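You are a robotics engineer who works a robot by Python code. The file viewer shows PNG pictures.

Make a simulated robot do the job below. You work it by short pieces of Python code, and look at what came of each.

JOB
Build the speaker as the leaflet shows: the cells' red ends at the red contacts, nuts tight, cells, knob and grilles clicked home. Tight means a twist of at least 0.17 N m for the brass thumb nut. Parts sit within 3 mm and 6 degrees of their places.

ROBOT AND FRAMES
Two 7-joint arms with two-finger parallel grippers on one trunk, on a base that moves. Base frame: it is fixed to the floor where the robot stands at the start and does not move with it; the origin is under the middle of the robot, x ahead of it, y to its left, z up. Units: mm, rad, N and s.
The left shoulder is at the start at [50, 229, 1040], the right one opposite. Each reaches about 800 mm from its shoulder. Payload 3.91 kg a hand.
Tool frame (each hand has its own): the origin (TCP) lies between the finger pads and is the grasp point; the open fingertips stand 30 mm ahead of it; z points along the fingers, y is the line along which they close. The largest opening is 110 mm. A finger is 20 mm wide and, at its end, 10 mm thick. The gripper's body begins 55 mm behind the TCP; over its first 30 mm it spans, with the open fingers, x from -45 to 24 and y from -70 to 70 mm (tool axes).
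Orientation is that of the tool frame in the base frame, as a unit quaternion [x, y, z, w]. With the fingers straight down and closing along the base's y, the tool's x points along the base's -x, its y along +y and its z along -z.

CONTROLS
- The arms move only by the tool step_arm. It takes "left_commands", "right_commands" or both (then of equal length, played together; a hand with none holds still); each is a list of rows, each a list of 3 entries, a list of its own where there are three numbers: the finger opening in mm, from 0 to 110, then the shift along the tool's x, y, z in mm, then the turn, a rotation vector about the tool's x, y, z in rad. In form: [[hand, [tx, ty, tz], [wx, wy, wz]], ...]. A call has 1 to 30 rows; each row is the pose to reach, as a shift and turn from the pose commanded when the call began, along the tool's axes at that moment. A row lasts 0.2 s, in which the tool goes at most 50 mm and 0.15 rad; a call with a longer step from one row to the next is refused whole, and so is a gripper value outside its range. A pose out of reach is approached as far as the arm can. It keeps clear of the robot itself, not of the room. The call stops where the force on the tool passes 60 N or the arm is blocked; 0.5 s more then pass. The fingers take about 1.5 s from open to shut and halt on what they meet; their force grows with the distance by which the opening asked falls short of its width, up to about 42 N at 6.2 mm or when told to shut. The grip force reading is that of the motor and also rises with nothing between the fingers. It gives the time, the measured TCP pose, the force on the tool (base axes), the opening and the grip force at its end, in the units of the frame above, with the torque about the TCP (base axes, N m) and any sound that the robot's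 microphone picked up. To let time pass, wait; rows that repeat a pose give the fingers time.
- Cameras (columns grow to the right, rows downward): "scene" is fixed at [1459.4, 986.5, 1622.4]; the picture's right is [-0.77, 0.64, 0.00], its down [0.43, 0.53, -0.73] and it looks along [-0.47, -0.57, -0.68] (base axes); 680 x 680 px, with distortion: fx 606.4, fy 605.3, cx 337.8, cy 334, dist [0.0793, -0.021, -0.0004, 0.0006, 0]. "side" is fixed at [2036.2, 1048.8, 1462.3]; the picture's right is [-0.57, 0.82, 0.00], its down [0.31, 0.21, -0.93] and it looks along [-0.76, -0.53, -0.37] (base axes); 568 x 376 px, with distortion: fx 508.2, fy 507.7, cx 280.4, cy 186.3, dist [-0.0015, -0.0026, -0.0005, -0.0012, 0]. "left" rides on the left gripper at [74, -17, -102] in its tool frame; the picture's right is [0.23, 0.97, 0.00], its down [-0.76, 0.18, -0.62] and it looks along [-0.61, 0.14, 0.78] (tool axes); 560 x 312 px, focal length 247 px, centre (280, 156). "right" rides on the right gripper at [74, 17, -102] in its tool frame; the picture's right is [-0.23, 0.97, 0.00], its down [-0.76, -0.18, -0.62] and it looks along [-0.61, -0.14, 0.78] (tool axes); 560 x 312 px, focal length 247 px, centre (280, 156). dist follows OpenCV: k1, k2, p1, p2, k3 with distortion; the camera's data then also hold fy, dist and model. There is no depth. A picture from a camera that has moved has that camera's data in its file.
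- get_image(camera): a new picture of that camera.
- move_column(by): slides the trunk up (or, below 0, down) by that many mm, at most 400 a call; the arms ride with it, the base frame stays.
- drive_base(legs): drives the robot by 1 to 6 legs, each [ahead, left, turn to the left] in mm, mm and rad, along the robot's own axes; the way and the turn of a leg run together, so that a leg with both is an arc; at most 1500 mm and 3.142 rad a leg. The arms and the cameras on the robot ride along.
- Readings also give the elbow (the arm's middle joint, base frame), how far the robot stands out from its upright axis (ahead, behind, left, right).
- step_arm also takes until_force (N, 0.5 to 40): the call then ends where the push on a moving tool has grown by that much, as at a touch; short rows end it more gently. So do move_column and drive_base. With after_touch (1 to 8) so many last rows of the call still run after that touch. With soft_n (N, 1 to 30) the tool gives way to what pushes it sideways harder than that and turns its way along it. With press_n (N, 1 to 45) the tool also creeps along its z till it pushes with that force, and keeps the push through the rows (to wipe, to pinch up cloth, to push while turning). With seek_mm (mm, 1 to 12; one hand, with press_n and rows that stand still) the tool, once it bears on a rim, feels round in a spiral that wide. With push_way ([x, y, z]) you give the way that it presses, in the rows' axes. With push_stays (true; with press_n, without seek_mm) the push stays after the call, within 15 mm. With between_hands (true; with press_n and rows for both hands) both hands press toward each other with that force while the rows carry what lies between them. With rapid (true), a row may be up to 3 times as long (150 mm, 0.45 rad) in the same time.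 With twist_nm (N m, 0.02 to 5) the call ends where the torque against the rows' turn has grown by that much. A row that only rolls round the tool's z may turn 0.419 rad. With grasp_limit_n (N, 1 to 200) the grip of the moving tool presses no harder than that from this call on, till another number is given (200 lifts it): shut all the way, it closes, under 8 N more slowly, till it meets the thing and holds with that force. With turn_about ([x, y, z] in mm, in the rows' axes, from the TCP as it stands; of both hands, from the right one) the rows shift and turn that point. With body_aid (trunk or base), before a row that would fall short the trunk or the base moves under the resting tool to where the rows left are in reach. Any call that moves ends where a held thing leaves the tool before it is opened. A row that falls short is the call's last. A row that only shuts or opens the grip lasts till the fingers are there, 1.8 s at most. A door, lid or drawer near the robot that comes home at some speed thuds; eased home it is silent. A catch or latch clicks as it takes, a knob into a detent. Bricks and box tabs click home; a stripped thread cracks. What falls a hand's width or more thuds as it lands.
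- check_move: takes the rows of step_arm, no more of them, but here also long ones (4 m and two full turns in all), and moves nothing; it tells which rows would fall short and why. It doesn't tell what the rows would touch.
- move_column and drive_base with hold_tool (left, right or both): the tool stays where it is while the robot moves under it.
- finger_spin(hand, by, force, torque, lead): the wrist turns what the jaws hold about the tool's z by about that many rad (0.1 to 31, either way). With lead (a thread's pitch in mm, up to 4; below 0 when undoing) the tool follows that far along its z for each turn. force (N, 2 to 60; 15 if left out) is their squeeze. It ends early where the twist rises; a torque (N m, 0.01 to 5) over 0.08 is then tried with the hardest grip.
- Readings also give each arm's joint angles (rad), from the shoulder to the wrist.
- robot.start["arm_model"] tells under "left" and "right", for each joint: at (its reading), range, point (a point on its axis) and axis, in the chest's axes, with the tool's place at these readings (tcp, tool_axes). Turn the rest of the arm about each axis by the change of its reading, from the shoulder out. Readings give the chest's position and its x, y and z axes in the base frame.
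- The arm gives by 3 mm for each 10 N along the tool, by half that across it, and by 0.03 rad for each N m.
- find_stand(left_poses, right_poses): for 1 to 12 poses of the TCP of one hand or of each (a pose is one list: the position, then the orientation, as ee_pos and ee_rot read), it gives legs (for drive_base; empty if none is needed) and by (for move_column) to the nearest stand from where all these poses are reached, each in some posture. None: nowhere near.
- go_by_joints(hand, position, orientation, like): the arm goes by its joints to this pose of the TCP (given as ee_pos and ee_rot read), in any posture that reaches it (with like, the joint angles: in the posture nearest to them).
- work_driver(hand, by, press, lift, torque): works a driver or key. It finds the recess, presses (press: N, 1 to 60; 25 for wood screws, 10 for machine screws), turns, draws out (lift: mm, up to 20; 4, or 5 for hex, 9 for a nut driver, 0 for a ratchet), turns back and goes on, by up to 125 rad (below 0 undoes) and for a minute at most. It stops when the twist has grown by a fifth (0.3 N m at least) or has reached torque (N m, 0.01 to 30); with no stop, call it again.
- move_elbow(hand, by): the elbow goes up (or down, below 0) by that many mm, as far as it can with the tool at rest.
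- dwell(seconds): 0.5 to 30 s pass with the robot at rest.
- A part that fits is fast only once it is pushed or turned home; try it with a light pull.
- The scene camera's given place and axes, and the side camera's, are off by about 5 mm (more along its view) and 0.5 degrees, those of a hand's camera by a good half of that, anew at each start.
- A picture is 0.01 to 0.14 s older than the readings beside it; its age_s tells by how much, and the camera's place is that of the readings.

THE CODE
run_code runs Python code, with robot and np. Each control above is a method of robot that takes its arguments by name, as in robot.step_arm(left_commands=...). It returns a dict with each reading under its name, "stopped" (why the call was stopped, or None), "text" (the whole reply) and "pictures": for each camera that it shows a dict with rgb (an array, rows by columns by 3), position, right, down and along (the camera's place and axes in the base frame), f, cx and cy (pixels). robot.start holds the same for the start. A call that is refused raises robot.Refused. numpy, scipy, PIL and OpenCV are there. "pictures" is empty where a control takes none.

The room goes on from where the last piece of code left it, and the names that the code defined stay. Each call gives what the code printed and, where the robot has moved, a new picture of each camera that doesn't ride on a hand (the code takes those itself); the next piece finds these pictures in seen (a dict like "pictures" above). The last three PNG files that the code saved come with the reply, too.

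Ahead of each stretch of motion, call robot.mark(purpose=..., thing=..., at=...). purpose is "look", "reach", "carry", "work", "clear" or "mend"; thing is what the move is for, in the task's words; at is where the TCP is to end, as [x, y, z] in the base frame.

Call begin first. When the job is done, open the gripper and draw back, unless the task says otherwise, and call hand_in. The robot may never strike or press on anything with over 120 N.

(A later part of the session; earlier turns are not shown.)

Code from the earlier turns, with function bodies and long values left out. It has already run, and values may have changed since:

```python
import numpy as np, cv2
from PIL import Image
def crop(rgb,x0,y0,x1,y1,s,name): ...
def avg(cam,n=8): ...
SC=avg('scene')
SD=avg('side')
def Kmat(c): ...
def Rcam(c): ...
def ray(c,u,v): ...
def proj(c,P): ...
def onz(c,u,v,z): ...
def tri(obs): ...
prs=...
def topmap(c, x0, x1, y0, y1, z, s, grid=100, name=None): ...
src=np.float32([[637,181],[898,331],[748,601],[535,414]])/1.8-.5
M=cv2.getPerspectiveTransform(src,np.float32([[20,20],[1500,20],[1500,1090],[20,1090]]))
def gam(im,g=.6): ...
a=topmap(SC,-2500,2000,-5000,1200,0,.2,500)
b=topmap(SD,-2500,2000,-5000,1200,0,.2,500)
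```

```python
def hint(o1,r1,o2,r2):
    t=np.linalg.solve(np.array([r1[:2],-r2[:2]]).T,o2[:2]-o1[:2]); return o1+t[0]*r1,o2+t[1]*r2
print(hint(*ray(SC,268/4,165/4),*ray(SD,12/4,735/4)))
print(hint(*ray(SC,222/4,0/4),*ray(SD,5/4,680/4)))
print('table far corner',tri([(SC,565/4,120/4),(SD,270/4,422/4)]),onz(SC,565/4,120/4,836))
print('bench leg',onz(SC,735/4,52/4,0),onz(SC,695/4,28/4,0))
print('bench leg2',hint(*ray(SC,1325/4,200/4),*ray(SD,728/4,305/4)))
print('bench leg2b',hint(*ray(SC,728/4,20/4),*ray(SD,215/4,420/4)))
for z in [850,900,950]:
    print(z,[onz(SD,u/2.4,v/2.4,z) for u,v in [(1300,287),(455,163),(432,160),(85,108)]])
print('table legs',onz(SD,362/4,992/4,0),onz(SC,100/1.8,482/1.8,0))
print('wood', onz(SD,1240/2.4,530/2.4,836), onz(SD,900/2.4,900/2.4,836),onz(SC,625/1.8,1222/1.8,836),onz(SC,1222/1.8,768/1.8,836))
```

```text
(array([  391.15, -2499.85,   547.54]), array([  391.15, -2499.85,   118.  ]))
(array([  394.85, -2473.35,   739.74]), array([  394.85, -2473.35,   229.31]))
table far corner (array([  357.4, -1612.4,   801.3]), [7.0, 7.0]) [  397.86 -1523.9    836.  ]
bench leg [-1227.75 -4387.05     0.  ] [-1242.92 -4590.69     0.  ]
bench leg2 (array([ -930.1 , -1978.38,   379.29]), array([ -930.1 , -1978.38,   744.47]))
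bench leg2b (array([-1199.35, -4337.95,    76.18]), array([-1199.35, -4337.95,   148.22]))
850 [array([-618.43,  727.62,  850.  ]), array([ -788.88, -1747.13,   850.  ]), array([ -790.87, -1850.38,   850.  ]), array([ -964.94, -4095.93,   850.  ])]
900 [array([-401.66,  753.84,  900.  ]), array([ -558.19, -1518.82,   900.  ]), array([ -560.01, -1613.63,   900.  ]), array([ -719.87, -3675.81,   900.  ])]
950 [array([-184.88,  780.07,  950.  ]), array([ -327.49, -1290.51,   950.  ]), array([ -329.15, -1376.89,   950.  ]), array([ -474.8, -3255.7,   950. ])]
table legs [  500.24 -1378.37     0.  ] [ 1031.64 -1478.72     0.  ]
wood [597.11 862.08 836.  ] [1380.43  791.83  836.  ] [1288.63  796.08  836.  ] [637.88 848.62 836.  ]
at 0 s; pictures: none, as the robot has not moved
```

```python
from scipy.spatial.transform import Rotation as Rot, Slerp
def Rdown(yaw,tilt=0.):
    # yaw: base direction of the tool's x axis; tilt: turn about tool y
    R=np.array([[np.cos(yaw),np.sin(yaw),0],[np.sin(yaw),-np.cos(yaw),0],[0,0,-1.]]).T
    return R@Rot.from_rotvec([0,tilt,0]).as_matrix()
def quat(R): return Rot.from_matrix(R).as_quat()
print(Rdown(np.pi))
for nm,p in dict(nutfar=[665,500,870],drv1=[745,535,885],drv2=[775,645,885],gr=[880,690,870],box=[1187,616,900],lid=[822,-470,870]).items():
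    for h in ['left','right']:
        r=robot.find_stand(**{h+'_poses':[list(p)+list(quat(Rdown(np.pi)))]})
        print(nm,h,r['text'][:300])
im=SC['rgb'].copy(); im=cv2.resize(gam(im)[0:330,400:680],None,fx=4,fy=4,interpolation=cv2.INTER_CUBIC)
for x in [0,100,200,300]:
    for z in range(300,1201,100):
        u,v=proj(SC,[x,0,z])[0]; pt=(int((u-400+.5)*4),int((v+.5)*4)); cv2.circle(im,pt,3,(255,255,0),-1)
        if x in(0,300): cv2.putText(im,'%d,%d'%(x,z),pt,0,.45,(255,255,0),1)
Image.fromarray(im).save('a.png')
im=cv2.resize(gam(SD['rgb'])[0:220,240:490],None,fx=5,fy=5,interpolation=cv2.INTER_CUBIC)
for x in [0,100,200,300]:
    for z in range(300,1201,100):
        u,v=proj(SD,[x,0,z])[0]; pt=(int((u-240+.5)*5),int((v+.5)*5)); cv2.circle(im,pt,3,(255,255,0),-1)
        if x in(0,300): cv2.putText(im,'%d,%d'%(x,z),pt,0,.45,(255,255,0),1)
Image.fromarray(im).save('b.png')
```

```text
[[-1.  0.  0.]
 [ 0.  1.  0.]
 [ 0.  0. -1.]]
nutfar left legs: [[150.0, 150.0, 0.0]]
by: 0.0
nutfar right legs: [[300.0, 375.0, 0.0]]
by: 0.0
drv1 left legs: [[300.0, 75.0, 0.0]]
by: 0.0
drv1 right legs: [[375.0, 450.0, 0.0]]
by: 0.0
drv2 left legs: [[300.0, 225.0, 0.0]]
by: 0.0
drv2 right legs: [[375.0, 600.0, 0.0]]
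by: 0.0
gr left legs: [[375.0, 300.0, 0.0]]
by: 0.0
gr right legs: [[375.0, 525.0, 0.0], [0.0, 0.0, 0.524]]
by: 0.0
box left legs: [[450.0, 450.0, 0.0], [0.0, 0.0, -1.571]]
by: -100.0
box right legs: [[450.0, 450.0, 0.0], [0.0, 0.0, 1.571]]
by: -100.0
lid left legs: [[375.0, -450.0, 0.0]]
by: 100.0
lid right legs: [[300.0, -150.0, 0.0]]
by: 0.0
at 0 s; pictures: scene, side, a.png, b.png
```

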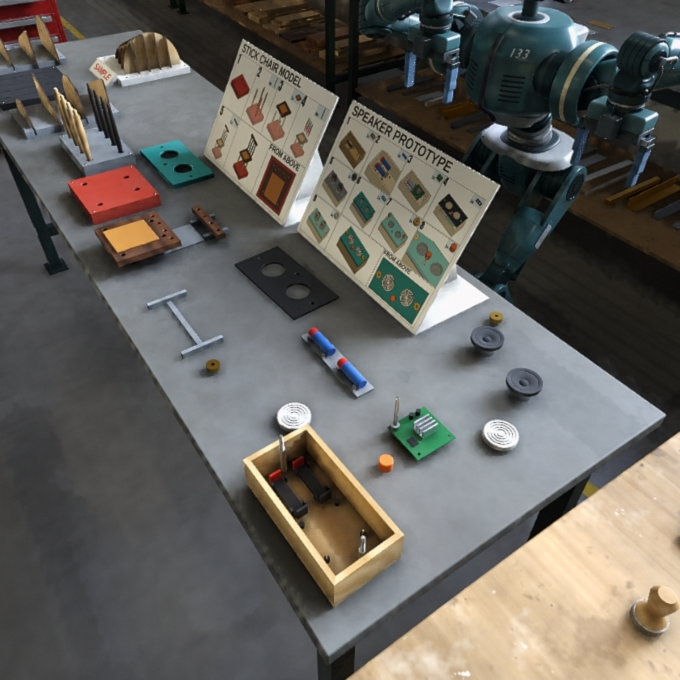

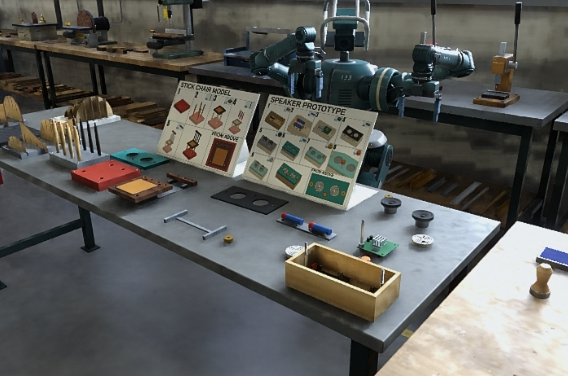

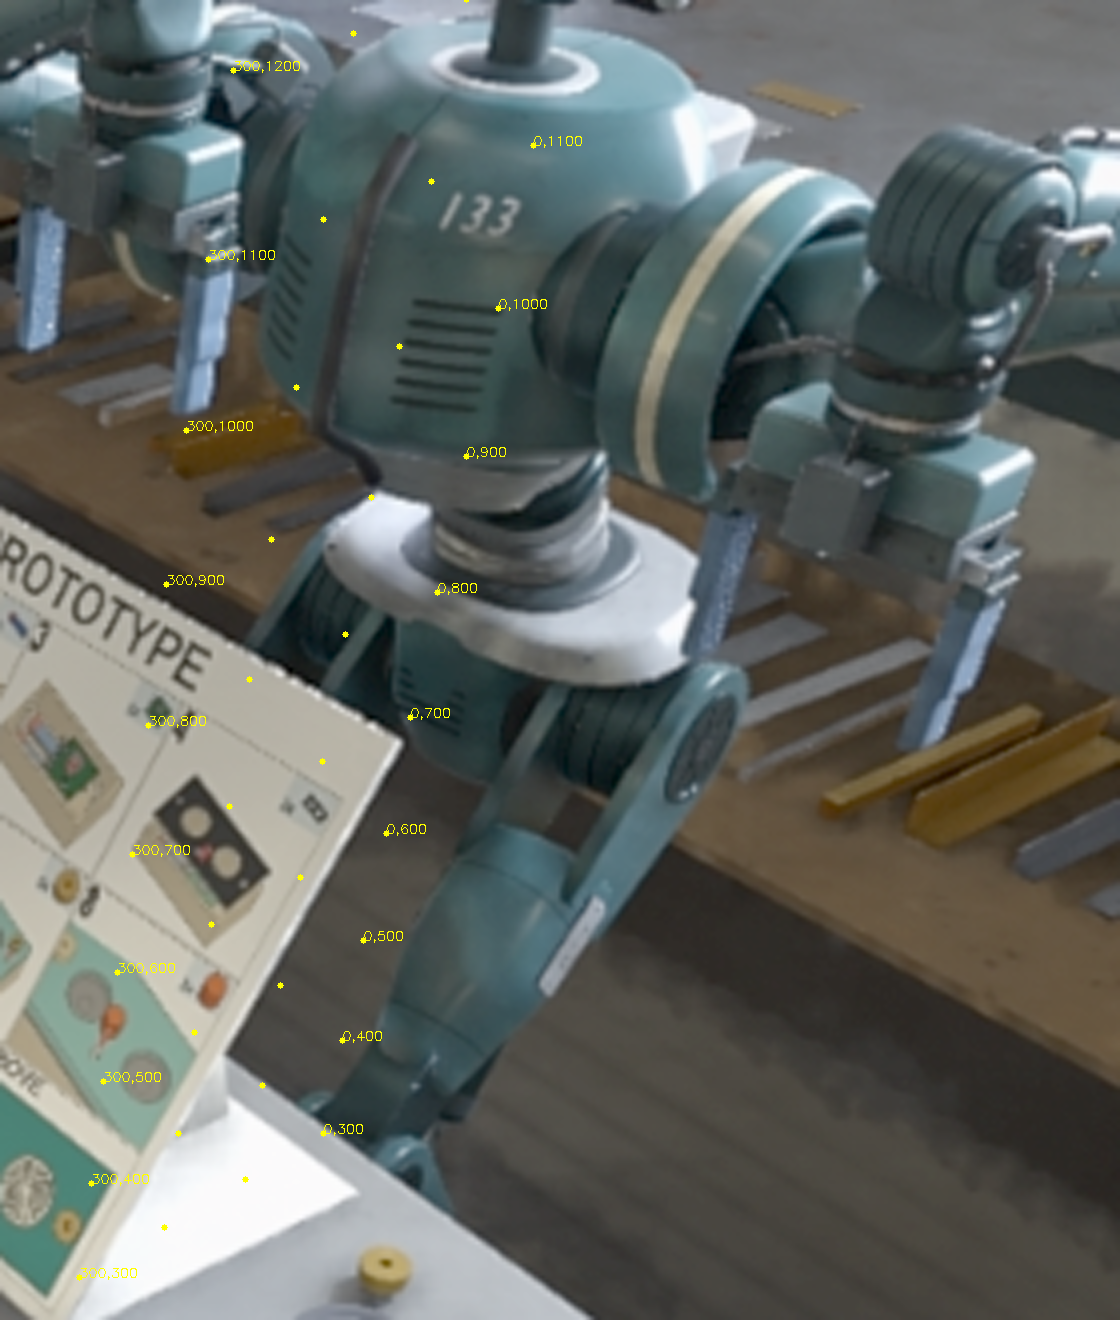

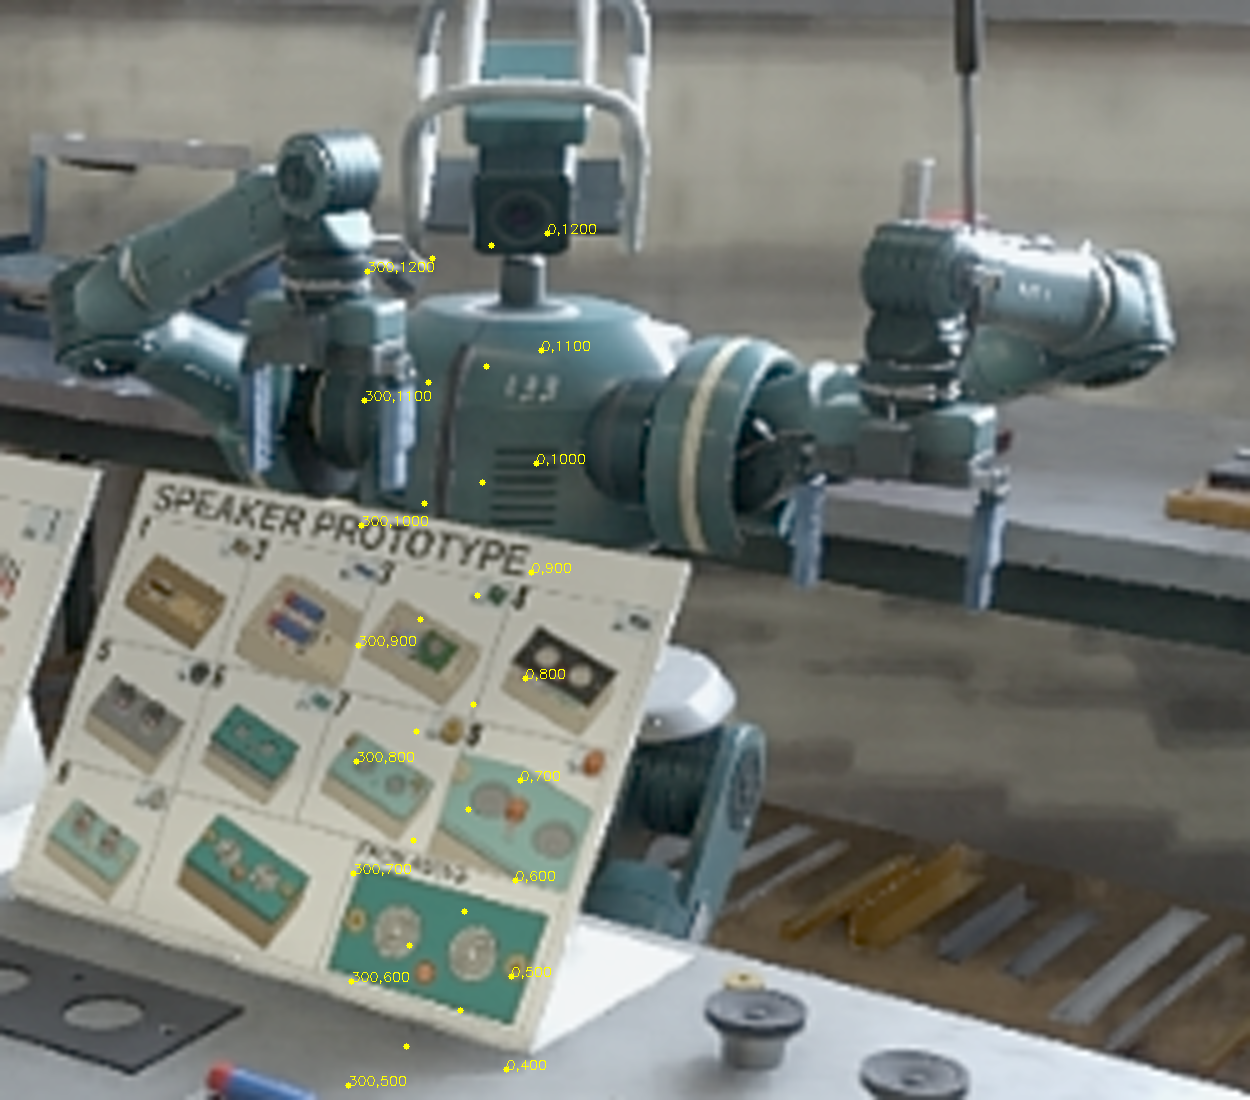

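```python
AM=robot.start['arm_model']
def fk(h,q,full=False):
    m=AM[h]; R=np.eye(3); t=np.zeros(3); pts=[]
    for i in range(7):
        a=np.array(m['axis'][i]);a=a/np.linalg.norm(a);p=np.array(m['point'][i])
        pts.append(R@p+t)
        Ri=Rot.from_rotvec(a*(q[i]-m['at'][i])).as_matrix()
        t=R@(p-Ri@p)+t; R=R@Ri
    P=R@np.array(m['tcp'])+t; RR=R@np.array(m['tool_axes']).T
    return (P,RR,pts) if full else (P,RR)
ST={'last':robot.start}; LOG=[]; CMD={}; OPEN={'left':110.,'right':110.}
def meas(h,r=None):
    r=r or ST['last']; return np.array(r[h+'_ee_pos'],float),Rot.from_quat(r[h+'_ee_rot']).as_matrix()
def measfk(h,r=None):
    r=r or ST['last']; p,R=fk(h,r[h+'_joint angles']); C=np.array(r['chest axes']).T
    u,s,vt=np.linalg.svd(C); C=u@vt
    return C@p+np.array(r['chest position']),C@R
def sync(h): CMD[h]=meas(h)
sync('left');sync('right')
def rv(R): return Rot.from_matrix(R).as_rotvec()
def report(r,hs=('left','right')):
    print('t',r.get('time_s'),'stopped:',r['stopped'],'| base',r.get('robot x, y, heading'),'chest',r.get('chest position'),'out',r.get('stands out'))
    known=set(robot.start.keys())
    for k in r:
        if k not in known: print('  ',k,':',r[k])
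    for h in hs:
        p,R=meas(h,r); pf,Rf=measfk(h,r)
        print(' ',h,'pos',p,'d_cmd',p-CMD[h][0],'fk-cmd',pf-CMD[h][0],'rot err(mrad)',(1000*rv(R@CMD[h][1].T)).round(0),'\n     F',r[h+'_force'],'T',r[h+'_ft_torque'],'open',r[h+'_opening'],'grip',r[h+'_grip_force'],'q',r[h+'_joint angles'],'elbow',r[h+'_elbow'])
def poses(h,wps,v=45.,w=.14,n=None,rad=40.,start=None,ease=True):
    # wps: list of (p,R); corners are rounded; returns poses, one for each row
    p0,R0=start or CMD[h]
    P=[np.array(p0,float)]+[np.array(a[0],float) for a in wps]; Rs=[R0]
    for a in wps: Rs.append(Rs[-1] if a[1] is None else a[1])
    L=[max(np.linalg.norm(P[i+1]-P[i])/v,np.linalg.norm(rv(Rs[i].T@Rs[i+1]))/w,1e-6) for i in range(len(P)-1)]
    S=np.r_[0,np.cumsum(L)]; T=S[-1]; sl=Slerp(S,Rot.from_matrix(np.array(Rs))); P=np.array(P)
    lin=lambda s:np.array([np.interp(s,S,P[:,k]) for k in range(3)])
    def pos(s):
        for i in range(1,len(P)-1):
            d0=np.linalg.norm(P[i]-P[i-1]);d1=np.linalg.norm(P[i+1]-P[i])
            if min(d0,d1)<1e-6: continue
            a=L[i-1]*min(rad/d0,.5); b=L[i]*min(rad/d1,.5)
            if S[i]-a<s<S[i]+b:
                x=s-(S[i]-a); u=x/(2*a) if abs(b-a)<1e-9 else (-a+np.sqrt(a*a+(b-a)*x))/(b-a)
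                return (1-u)**2*lin(S[i]-a)+2*u*(1-u)*P[i]+u*u*lin(S[i]+b)
        return lin(s)
    def prof(n):
        k=np.arange(n); return np.minimum(1,np.minimum((k+1)/2.,(n-k)/3.)) if ease else np.ones(n)
    if n is None:
        n=1
        while prof(n).sum()<T-1e-9: n+=1
    ss=np.cumsum(prof(n))/prof(n).sum()*T
    return [(pos(min(s,T)),sl(min(s,T)).as_matrix()) for s in ss]
def torows(h,ps,op=None):
    p0,R0=CMD[h]; op=OPEN[h] if op is None else op
    ops=op if hasattr(op,'__len__') else [op]*len(ps)
    return [[float(o),[float(x) for x in R0.T@(p-p0)],[float(x) for x in rv(R0.T@R)]] for (p,R),o in zip(ps,ops)]
def play(d,quiet=False,**kw):
    # d: hand -> (poses, opening)
    a={h+'_commands':torows(h,*d[h]) for h in d}
    r=robot.step_arm(**a,**kw); ST['last']=r
    for h in d:
        OPEN[h]=a[h+'_commands'][-1][0]; CMD[h]=d[h][0][-1]
    LOG.append(({h:CMD[h] for h in d},{k:v for k,v in r.items() if k!='pictures'}))
    if not quiet or r['stopped']: report(r,list(d))
    if r['stopped'] or 'press_n' in kw or 'soft_n' in kw:
        for h in d: CMD[h]=(meas(h)[0],meas(h)[1])
    return r
def go(h,wps,op=None,v=45.,w=.14,rad=40.,hold=0,ease=True,**kw):
    ps=poses(h,wps,v,w,rad=rad,ease=ease); ps+= [ps[-1]]*hold
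    while len(ps)>30:
        r=play({h:(ps[:30],op)},quiet=True,**kw); ps=ps[30:]
        if r['stopped']: return r
    return play({h:(ps,op)},**kw)
def go2(wl,wr,ol=None,orr=None,v=45.,w=.14,rad=40.,**kw):
    n=max(len(poses('left',wl,v,w,rad=rad)),len(poses('right',wr,v,w,rad=rad)))
    return play({'left':(poses('left',wl,v,w,n,rad),ol),'right':(poses('right',wr,v,w,n,rad),orr)},**kw)
def check(h,wps,op=None,**k):
    ps=poses(h,wps,**k); n=len(ps)
    if n>30: ps=poses(h,wps,n=30,**k)
    r=robot.check_move(**{h+'_commands':torows(h,ps,op)}); print('check',n,'rows:',r['text']); return r
def body(fn,**kw):
    r=getattr(robot,fn)(**kw); ST['last']=r; sync('left');sync('right'); report(r); return r
PIC={}
def snap(cam,name,n=4,s=2.4,flip=False):
    c=avg(cam,n); 
    if cam in CMD: c['cmd']=CMD[cam]; c['meas']=meas(cam); c['fk']=measfk(cam); c['open']=ST['last'][cam+'_opening']
    c['cam']=cam; PIC[name]=c
    if s:
        im=Image.fromarray(c['rgb']); im=im.resize((int(im.width*s),int(im.height*s)),Image.LANCZOS)
        (im.rotate(180) if flip else im).save(name+'.png')
    return c
def tile(items,name,s=8):
    ims=[cv2.resize(gam(c['rgb'],.8)[y0:y1,x0:x1],None,fx=s,fy=s,interpolation=cv2.INTER_CUBIC) for c,x0,y0,x1,y1 in items]
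    H=max(i.shape[0] for i in ims); Image.fromarray(np.hstack([np.pad(i,((0,H-i.shape[0]),(0,4),(0,0))) for i in ims])).save(name)
tile([(SC,460,295,555,460),(SD,370,180,445,260)],'a.png',8)
tile([(SC,365,385,465,480),(SD,345,210,410,270)],'b.png',9)
tile([(SC,235,395,410,610)],'c.png',6)
print(measfk('left'),measfk('right'))
```

```text
(array([ 358.02,  465.4 , 1048.01]), array([[-1., -0., -0.],
       [-0.,  1., -0.],
       [ 0., -0., -1.]])) (array([ 414.95,   40.78, 1092.59]), array([[-1.,  0.,  0.],
       [ 0.,  1.,  0.],
       [-0.,  0., -1.]]))
at 0 s; pictures: a.png, b.png, c.png
```

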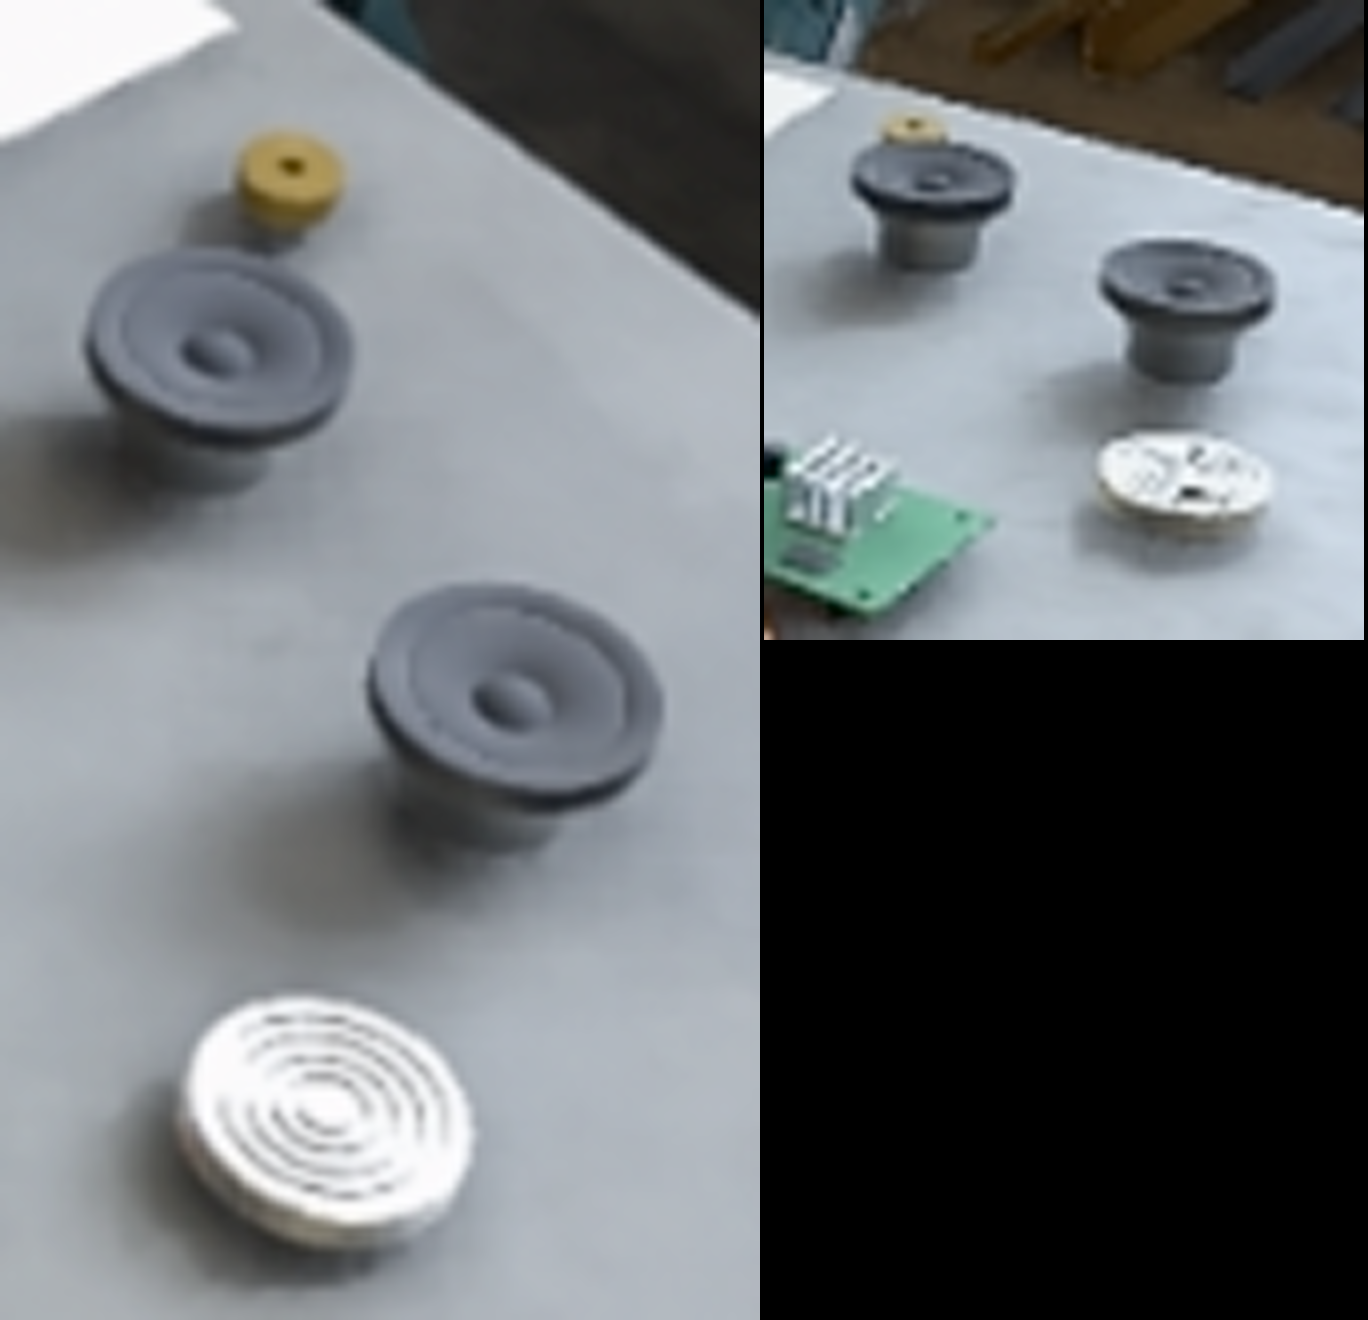

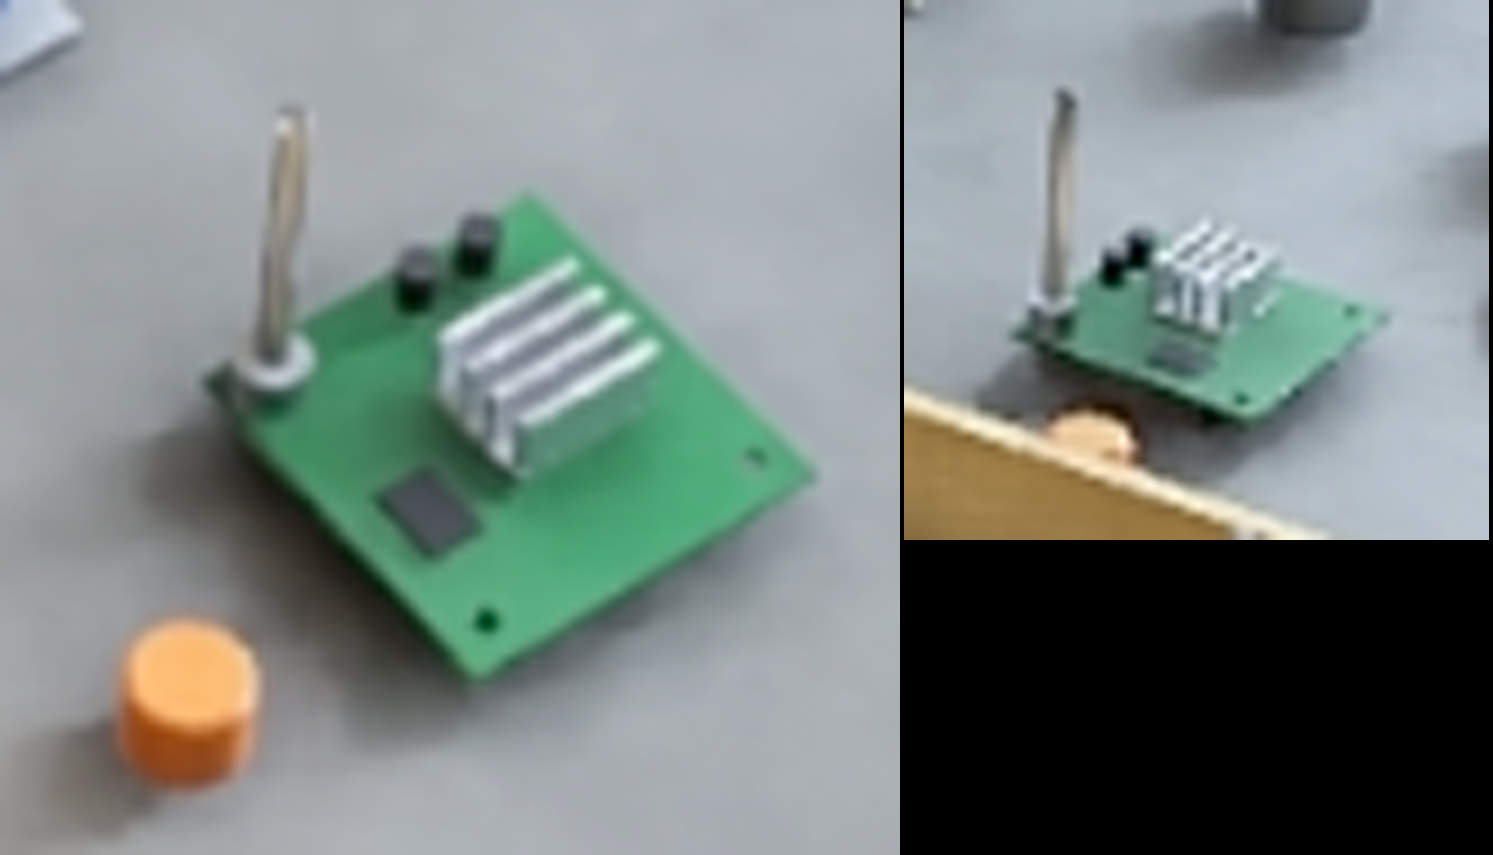

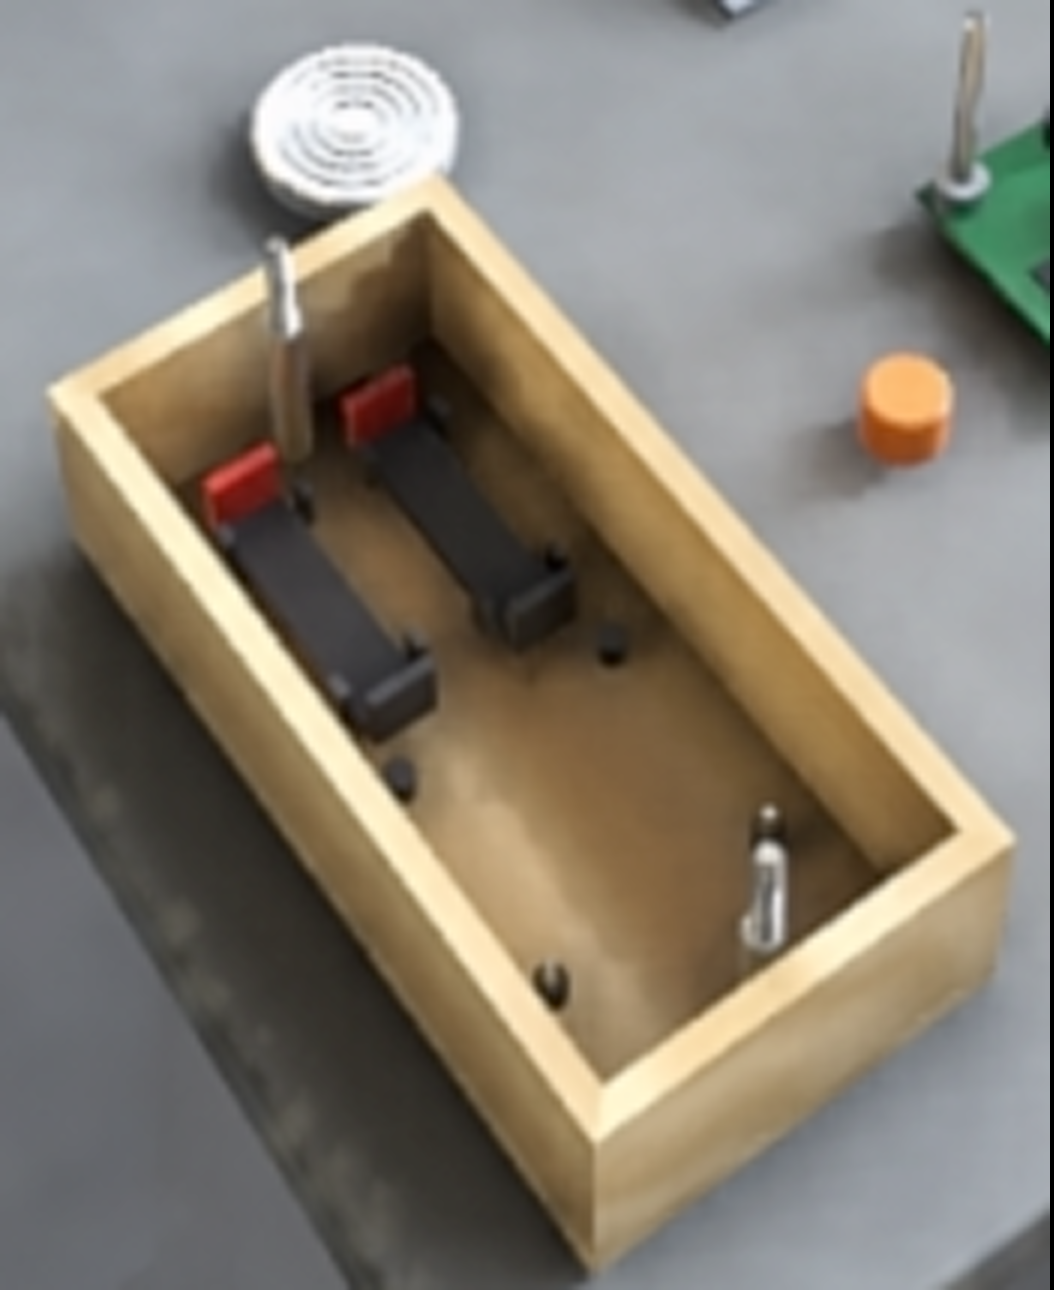

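```python
print(tri([(SC,495.9,315.3),(SD,388.1,195.1)]))
robot.mark(purpose='reach',thing='brass thumb nut at the back edge',at=[665,503,870])
body('move_column',by=110)
body('drive_base',legs=[[140,230,0]])
Rn=Rdown(np.pi/2,-np.radians(10))
nut=np.array([665,500,845.])
pre=nut-Rn[:,2]*130
check('left',[(pre+[0,50,30],Rn),(pre,Rn)],op=46)
```

```text
(array([663.5, 499.3, 851.5]), [1.9, 1.9])
t 1.9 stopped: None | base [2.6, -0.8, 0.003] chest [0.7, -0.7, 1149.2] out [460.0, 295.0, 575.0, 295.0]
  left pos [ 358.1  466.1 1156. ] d_cmd [0. 0. 0.] fk-cmd [ 0.81 -1.   -0.09] rot err(mrad) [0. 0. 0.] 
     F [-0.1, -0.5, 0.2] T [-0.01, 0.01, 0.02] open 109.8 grip 0.1 q [0.01, 1.991, 0.253, 1.686, 2.028, -1.761, 0.213] elbow [71.3, 509.8, 1280.2]
  right pos [ 414.6   40.1 1201.7] d_cmd [0. 0. 0.] fk-cmd [ 0.85  0.04 -0.78] rot err(mrad) [0. 0. 0.] 
     F [0.4, -1.0, -0.3] T [0.01, 0.02, -0.02] open 110.0 grip 0.1 q [1.911, 0.028, -1.21, 1.274, -1.326, 2.009, -1.777] elbow [338.4, -218.4, 1260.9]
t 4.4 stopped: None | base [142.2, 229.9, 0.009] chest [138.7, 232.1, 1150.5] out [460.0, 295.0, 576.0, 295.0]
  left pos [ 495.2  699.7 1157.6] d_cmd [0. 0. 0.] fk-cmd [-0.19 -0.78 -0.35] rot err(mrad) [0. 0. 0.] 
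     F [1.3, 0.4, 0.3] T [0.02, 0.02, -0.01] open 109.8 grip 0.1 q [0.01, 1.993, 0.253, 1.686, 2.03, -1.761, 0.213] elbow [205.7, 740.8, 1283.2]
  right pos [ 553.3  274.8 1202.1] d_cmd [0. 0. 0.] fk-cmd [-0.2   0.42  0.63] rot err(mrad) [0. 0. 0.] 
     F [0.5, 0.2, -0.5] T [0.0, -0.01, 0.0] open 110.0 grip 0.0 q [1.913, 0.026, -1.21, 1.272, -1.326, 2.009, -1.777] elbow [482.2, 15.9, 1262.1]
check 15 rows: every row is in reach
at 4 s; pictures: scene, side
```

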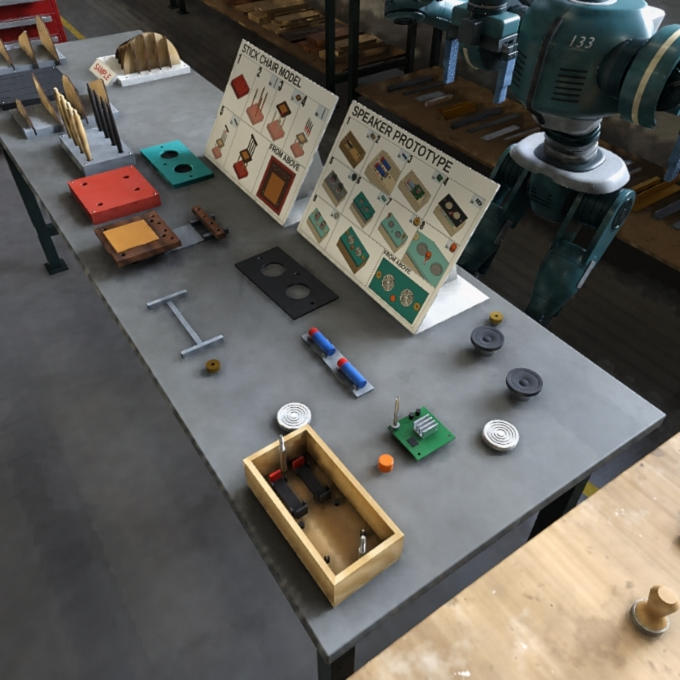

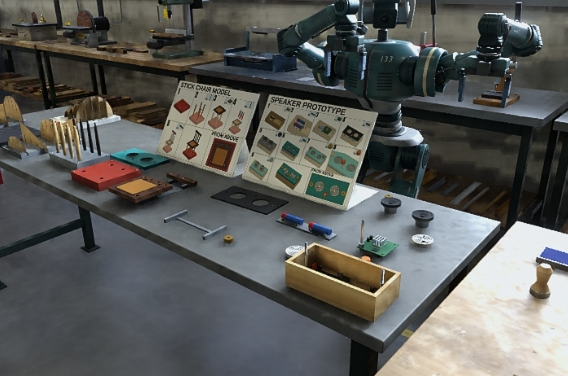

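```python
def best(h,r=None):
    p,R=meas(h,r);pf,Rf=measfk(h,r); return (p+pf)/2,Rot.from_matrix(np.array([R,Rf])).mean().as_matrix()
def sync(h): CMD[h]=best(h)
sync('left');sync('right')
snap('left','L0',s=0); snap('right','R0',s=0)
go('left',[(pre+[0,50,30],Rn),(pre,Rn)],op=46)
snap('left','L1')
```

```text
t 7.8 stopped: None | base [141.9, 229.4, 0.009] chest [137.5, 231.5, 1149.7] out [584.0, 295.0, 501.0, 295.0]
   left joints allow a turn about the tool's z of : [1.745, -4.363]
  left pos [666.  523.4 974.1] d_cmd [1.   0.83 1.07] fk-cmd [-0.84  0.16 -0.38] rot err(mrad) [3. 2. 7.] 
     F [-0.5, 0.3, -0.3] T [0.04, 0.0, 0.0] open 46.1 grip 0.1 q [-1.051, 2.4, 0.756, 1.429, 2.204, -1.15, -1.189] elbow [398.3, 661.6, 1257.2]
at 8 s; pictures: scene, side, L1.png
```

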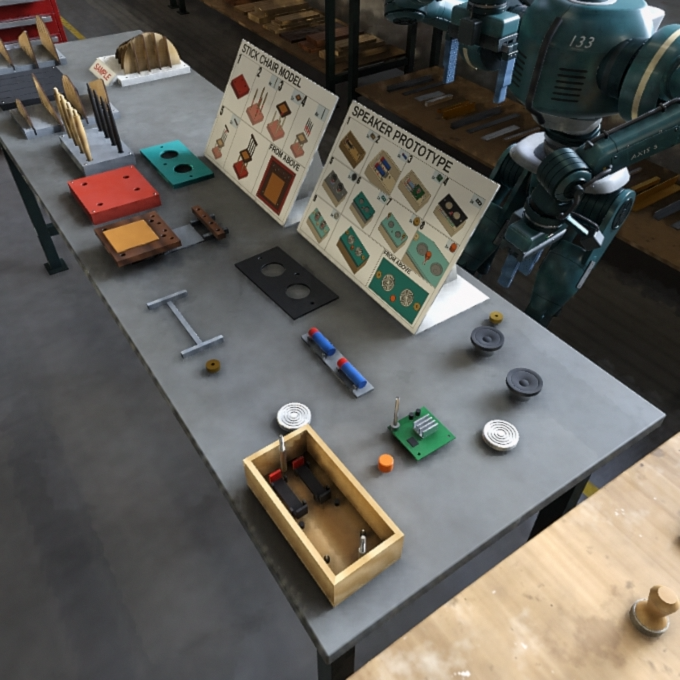

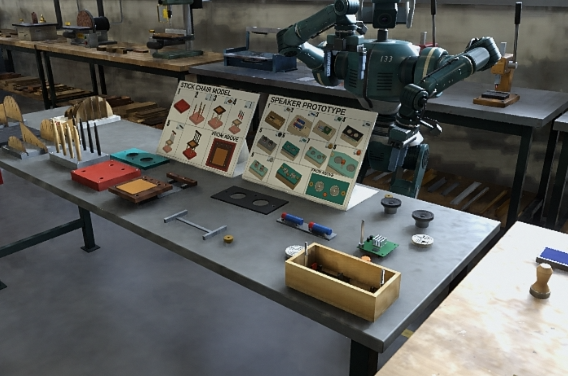

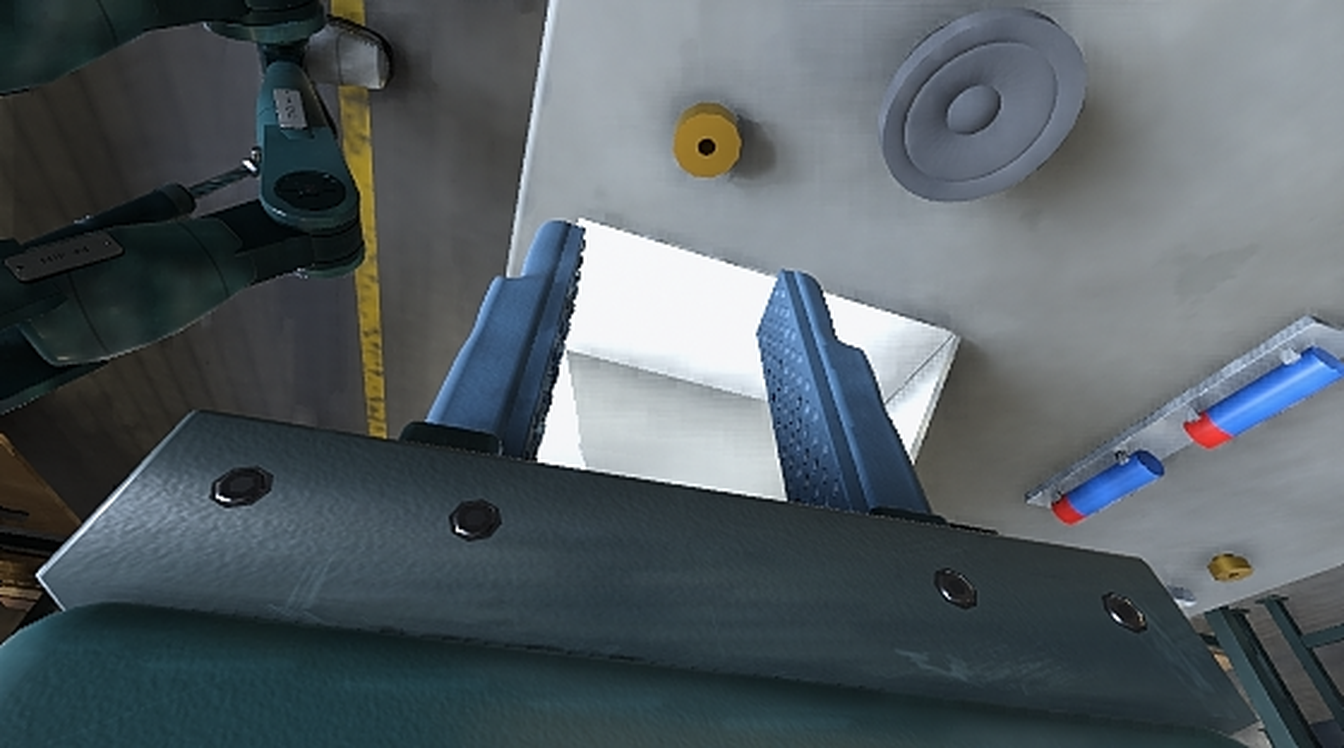

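```python
def toolpose(c):
    p=(c['meas'][0]+c['fk'][0])/2; R=Rot.from_matrix(np.array([c['meas'][1],c['fk'][1]])).mean().as_matrix(); return p,R
for n in ['L0','L1','R0']:
    c=PIC[n]
    for k in ['meas','fk']:
        p,R=c[k]; print(n,k,R.T@(c['position']-p),(Rcam(c)@R).round(4).tolist())
def nominal(h):
    s=-1 if h=='left' else 1
    t=np.array([74,17.3*s,-102.]); az=np.arctan2(17.3*s,74); el=np.arccos(.7812)
    al=np.array([-np.sin(el)*np.cos(az),-np.sin(el)*np.sin(az),np.cos(el)]); ri=np.array([-np.sin(az),np.cos(az),0]); return t,np.array([ri,np.cross(al,ri),al])
MOUNT={h:nominal(h) for h in CMD}; print(MOUNT)
def toolcam(c):
    t,M=MOUNT[c['cam']]; d=dict(c); d.update(position=t,right=M[0],down=M[1],along=M[2]); return d
def wcam(c,pose=None):
    t,M=MOUNT[c['cam']]; p,R=pose or c.get('pose') or toolpose(c); d=dict(c); d.update(position=p+R@t,right=R@M[0],down=R@M[1],along=R@M[2]); return d
def zoom(c,x0,y0,x1,y1,s,name=None,lines=(),pts=(),g=.8,ticks=10):
    im=cv2.resize(gam(c['rgb'],g)[y0:y1,x0:x1],None,fx=s,fy=s,interpolation=cv2.INTER_CUBIC)
    f=lambda uv:((uv-[x0,y0]+.5)*s-.5)
    for L in lines:
        cv2.polylines(im,[(f(proj(c,L))*16).round().astype(np.int32)],False,(255,0,255),1,cv2.LINE_AA,4)
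    for P in pts:
        u,v=f(proj(c,P))[0]; cv2.drawMarker(im,(int(round(u)),int(round(v))),(255,0,0),0,9,1)
    if ticks:
        for u in range((x0//ticks+1)*ticks,x1,ticks):
            X=int((u-x0+.5)*s); cv2.line(im,(X,0),(X,6),(255,255,0),1); cv2.putText(im,str(u),(X-10,17),0,.35,(255,255,0),1)
        for v in range((y0//ticks+1)*ticks,y1,ticks):
            Y=int((v-y0+.5)*s); cv2.line(im,(0,Y),(6,Y),(255,255,0),1); cv2.putText(im,str(v),(8,Y+4),0,.35,(255,255,0),1)
    if name: Image.fromarray(im).save(name)
    return im
def flines(o): return [[[10,s*o/2,-30],[10,s*o/2,30],[-10,s*o/2,30],[-10,s*o/2,-30]] for s in(-1,1)]+[[[10,s*o/2,30],[10,s*(o/2+10),30],[10,s*(o/2+10),10]] for s in(-1,1)]
zoom(toolcam(PIC['L1']),190,30,380,190,7,'a.png',flines(46));
zoom(toolcam(PIC['L0']),110,60,450,200,4.5,'b.png',flines(110));
zoom(toolcam(PIC['R0']),110,60,450,200,4.5,'c.png',flines(110));
print(tri([(SC,495.9,315.3),(wcam(PIC['L1']),706.5/2.4-.5,147/2.4-.5)]))
```

```text
L0 meas [  71.97  -17.01 -103.3 ] [[0.2281, 0.9736, 0.0017], [-0.7623, 0.1797, -0.6217], [-0.6057, 0.1405, 0.7832]]
L0 fk [  71.83  -16.37 -103.6 ] [[0.2275, 0.9738, 0.0002], [-0.7622, 0.1782, -0.6224], [-0.6061, 0.1415, 0.7827]]
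L1 meas [  74.02  -17.25 -101.37] [[0.2261, 0.9741, -0.0009], [-0.7617, 0.1762, -0.6235], [-0.6072, 0.1416, 0.7818]]
L1 fk [  74.36  -15.68 -102.92] [[0.2297, 0.9733, -0.0008], [-0.7611, 0.1791, -0.6235], [-0.6066, 0.1439, 0.7819]]
R0 meas [  72.72   17.68 -104.58] [[-0.2289, 0.9735, -0.0003], [-0.7626, -0.1795, -0.6214], [-0.605, -0.142, 0.7835]]
R0 fk [  72.71   17.3  -103.81] [[-0.2278, 0.9737, 0.0004], [-0.7618, -0.178, -0.6229], [-0.6064, -0.1422, 0.7823]]
{'left': (array([  74. ,  -17.3, -102. ]), array([[ 0.23,  0.97,  0.  ],
       [-0.76,  0.18, -0.62],
       [-0.61,  0.14,  0.78]])), 'right': (array([  74. ,   17.3, -102. ]), array([[-0.23,  0.97,  0.  ],
       [-0.76, -0.18, -0.62],
       [-0.61, -0.14,  0.78]]))}
(array([675.3, 509.4, 861.5]), [5.0, 5.0])
at 8 s; pictures: a.png, b.png, c.png
```

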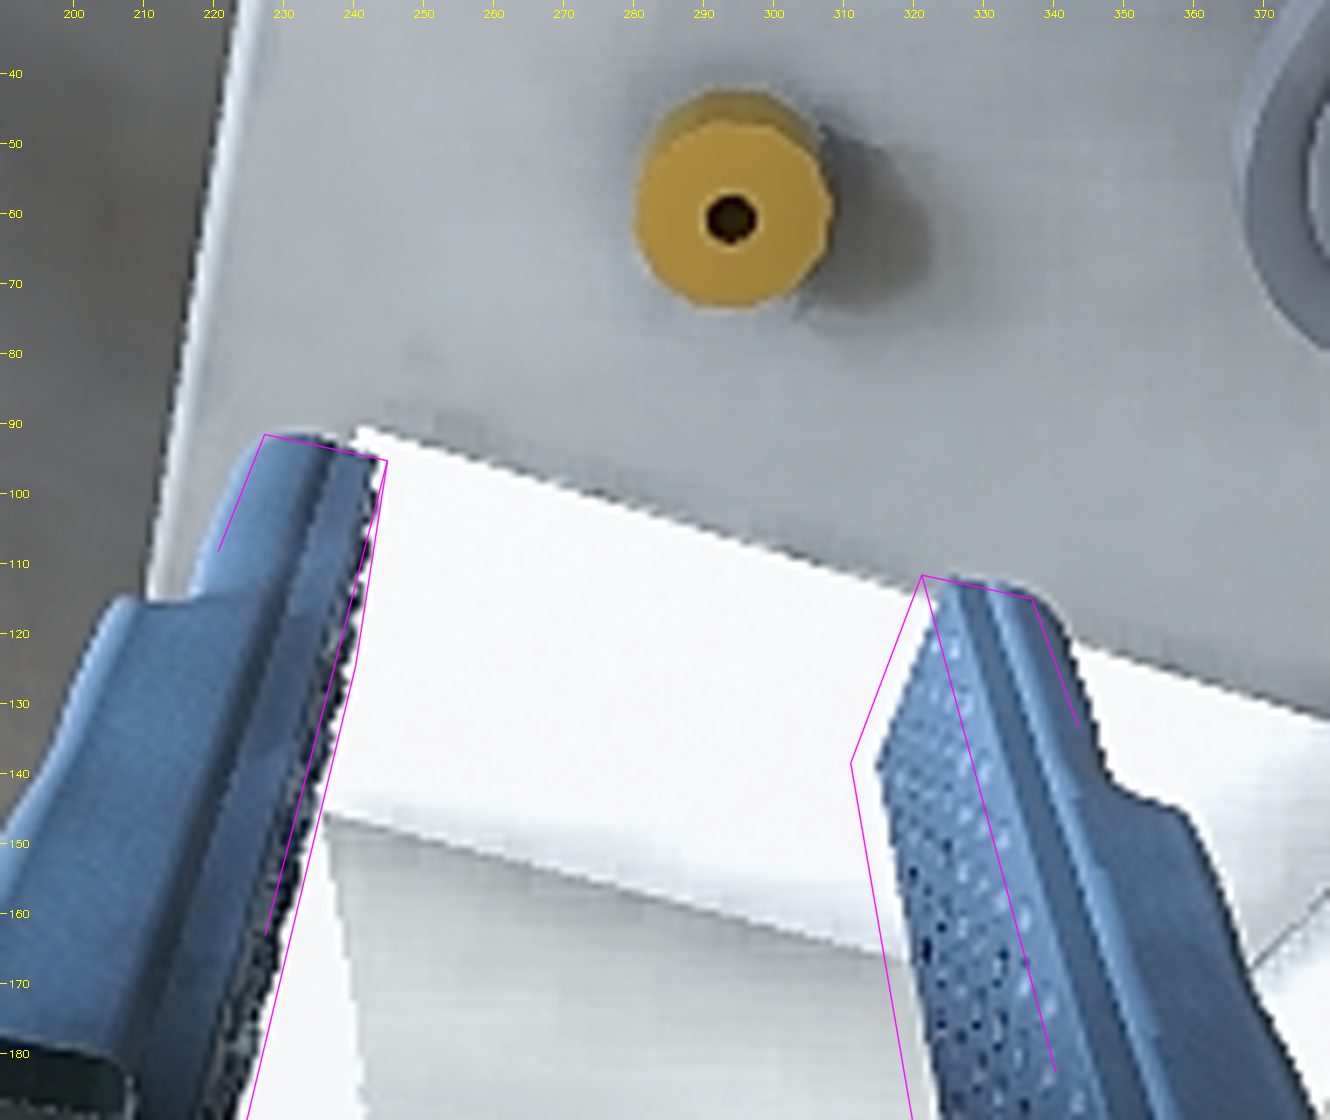

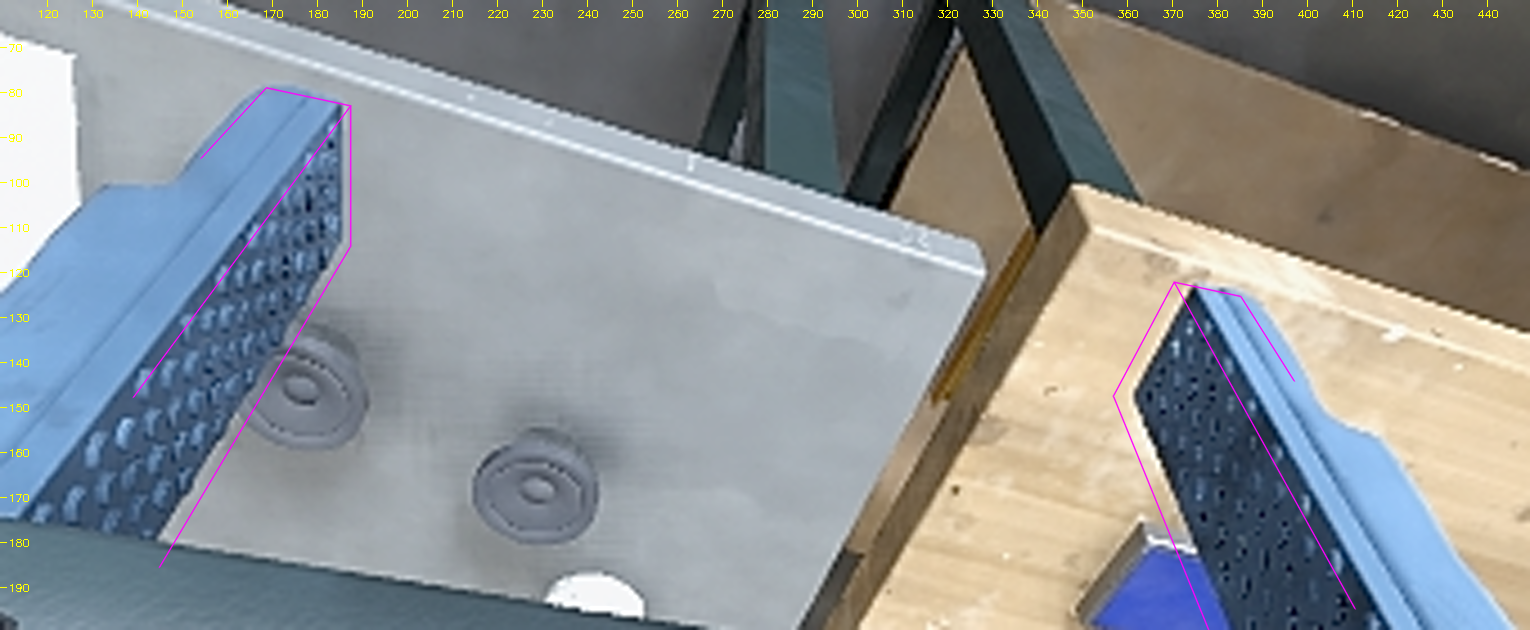

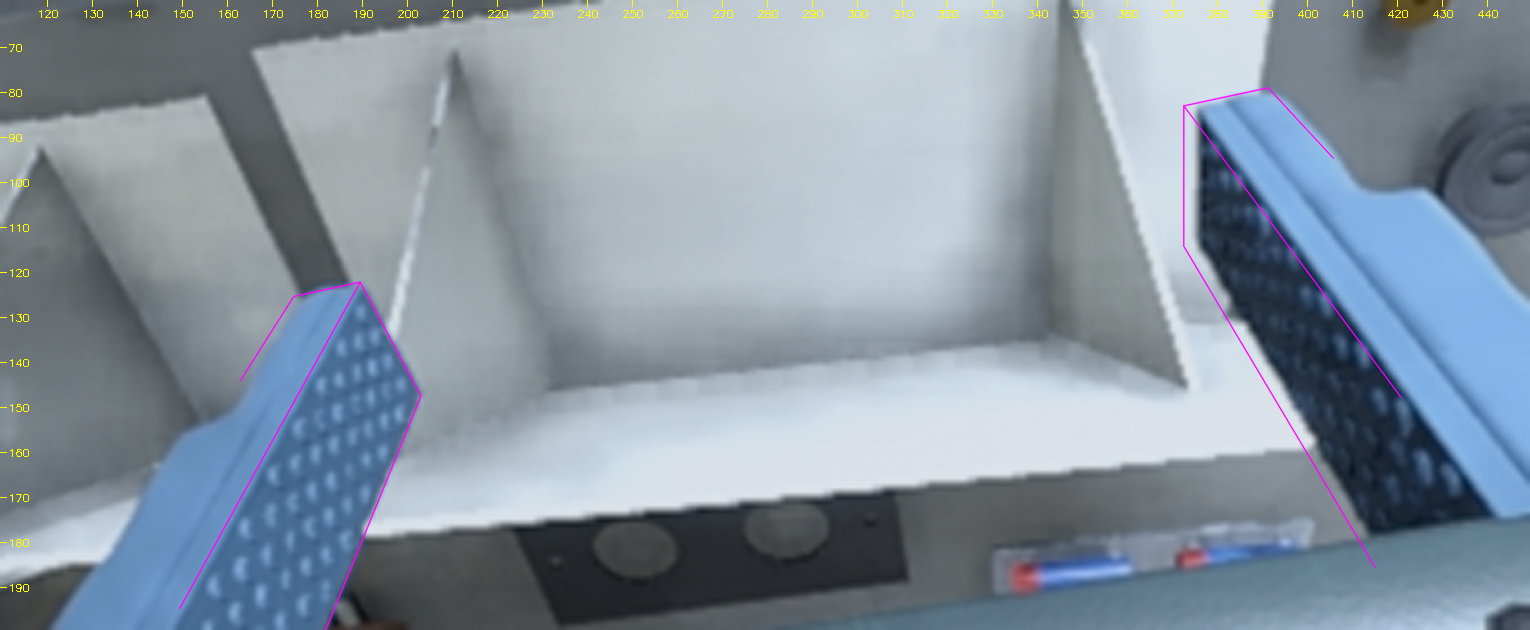

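```python
zoom(PIC['R0'],300,10,560,200,5.5,'a.png');
zoom(PIC['L1'],350,0,560,260,5,'b.png');
zoom(SC,190,230,420,410,6.5,'c.png');
```

```text
at 8 s; pictures: a.png, b.png, c.png
```

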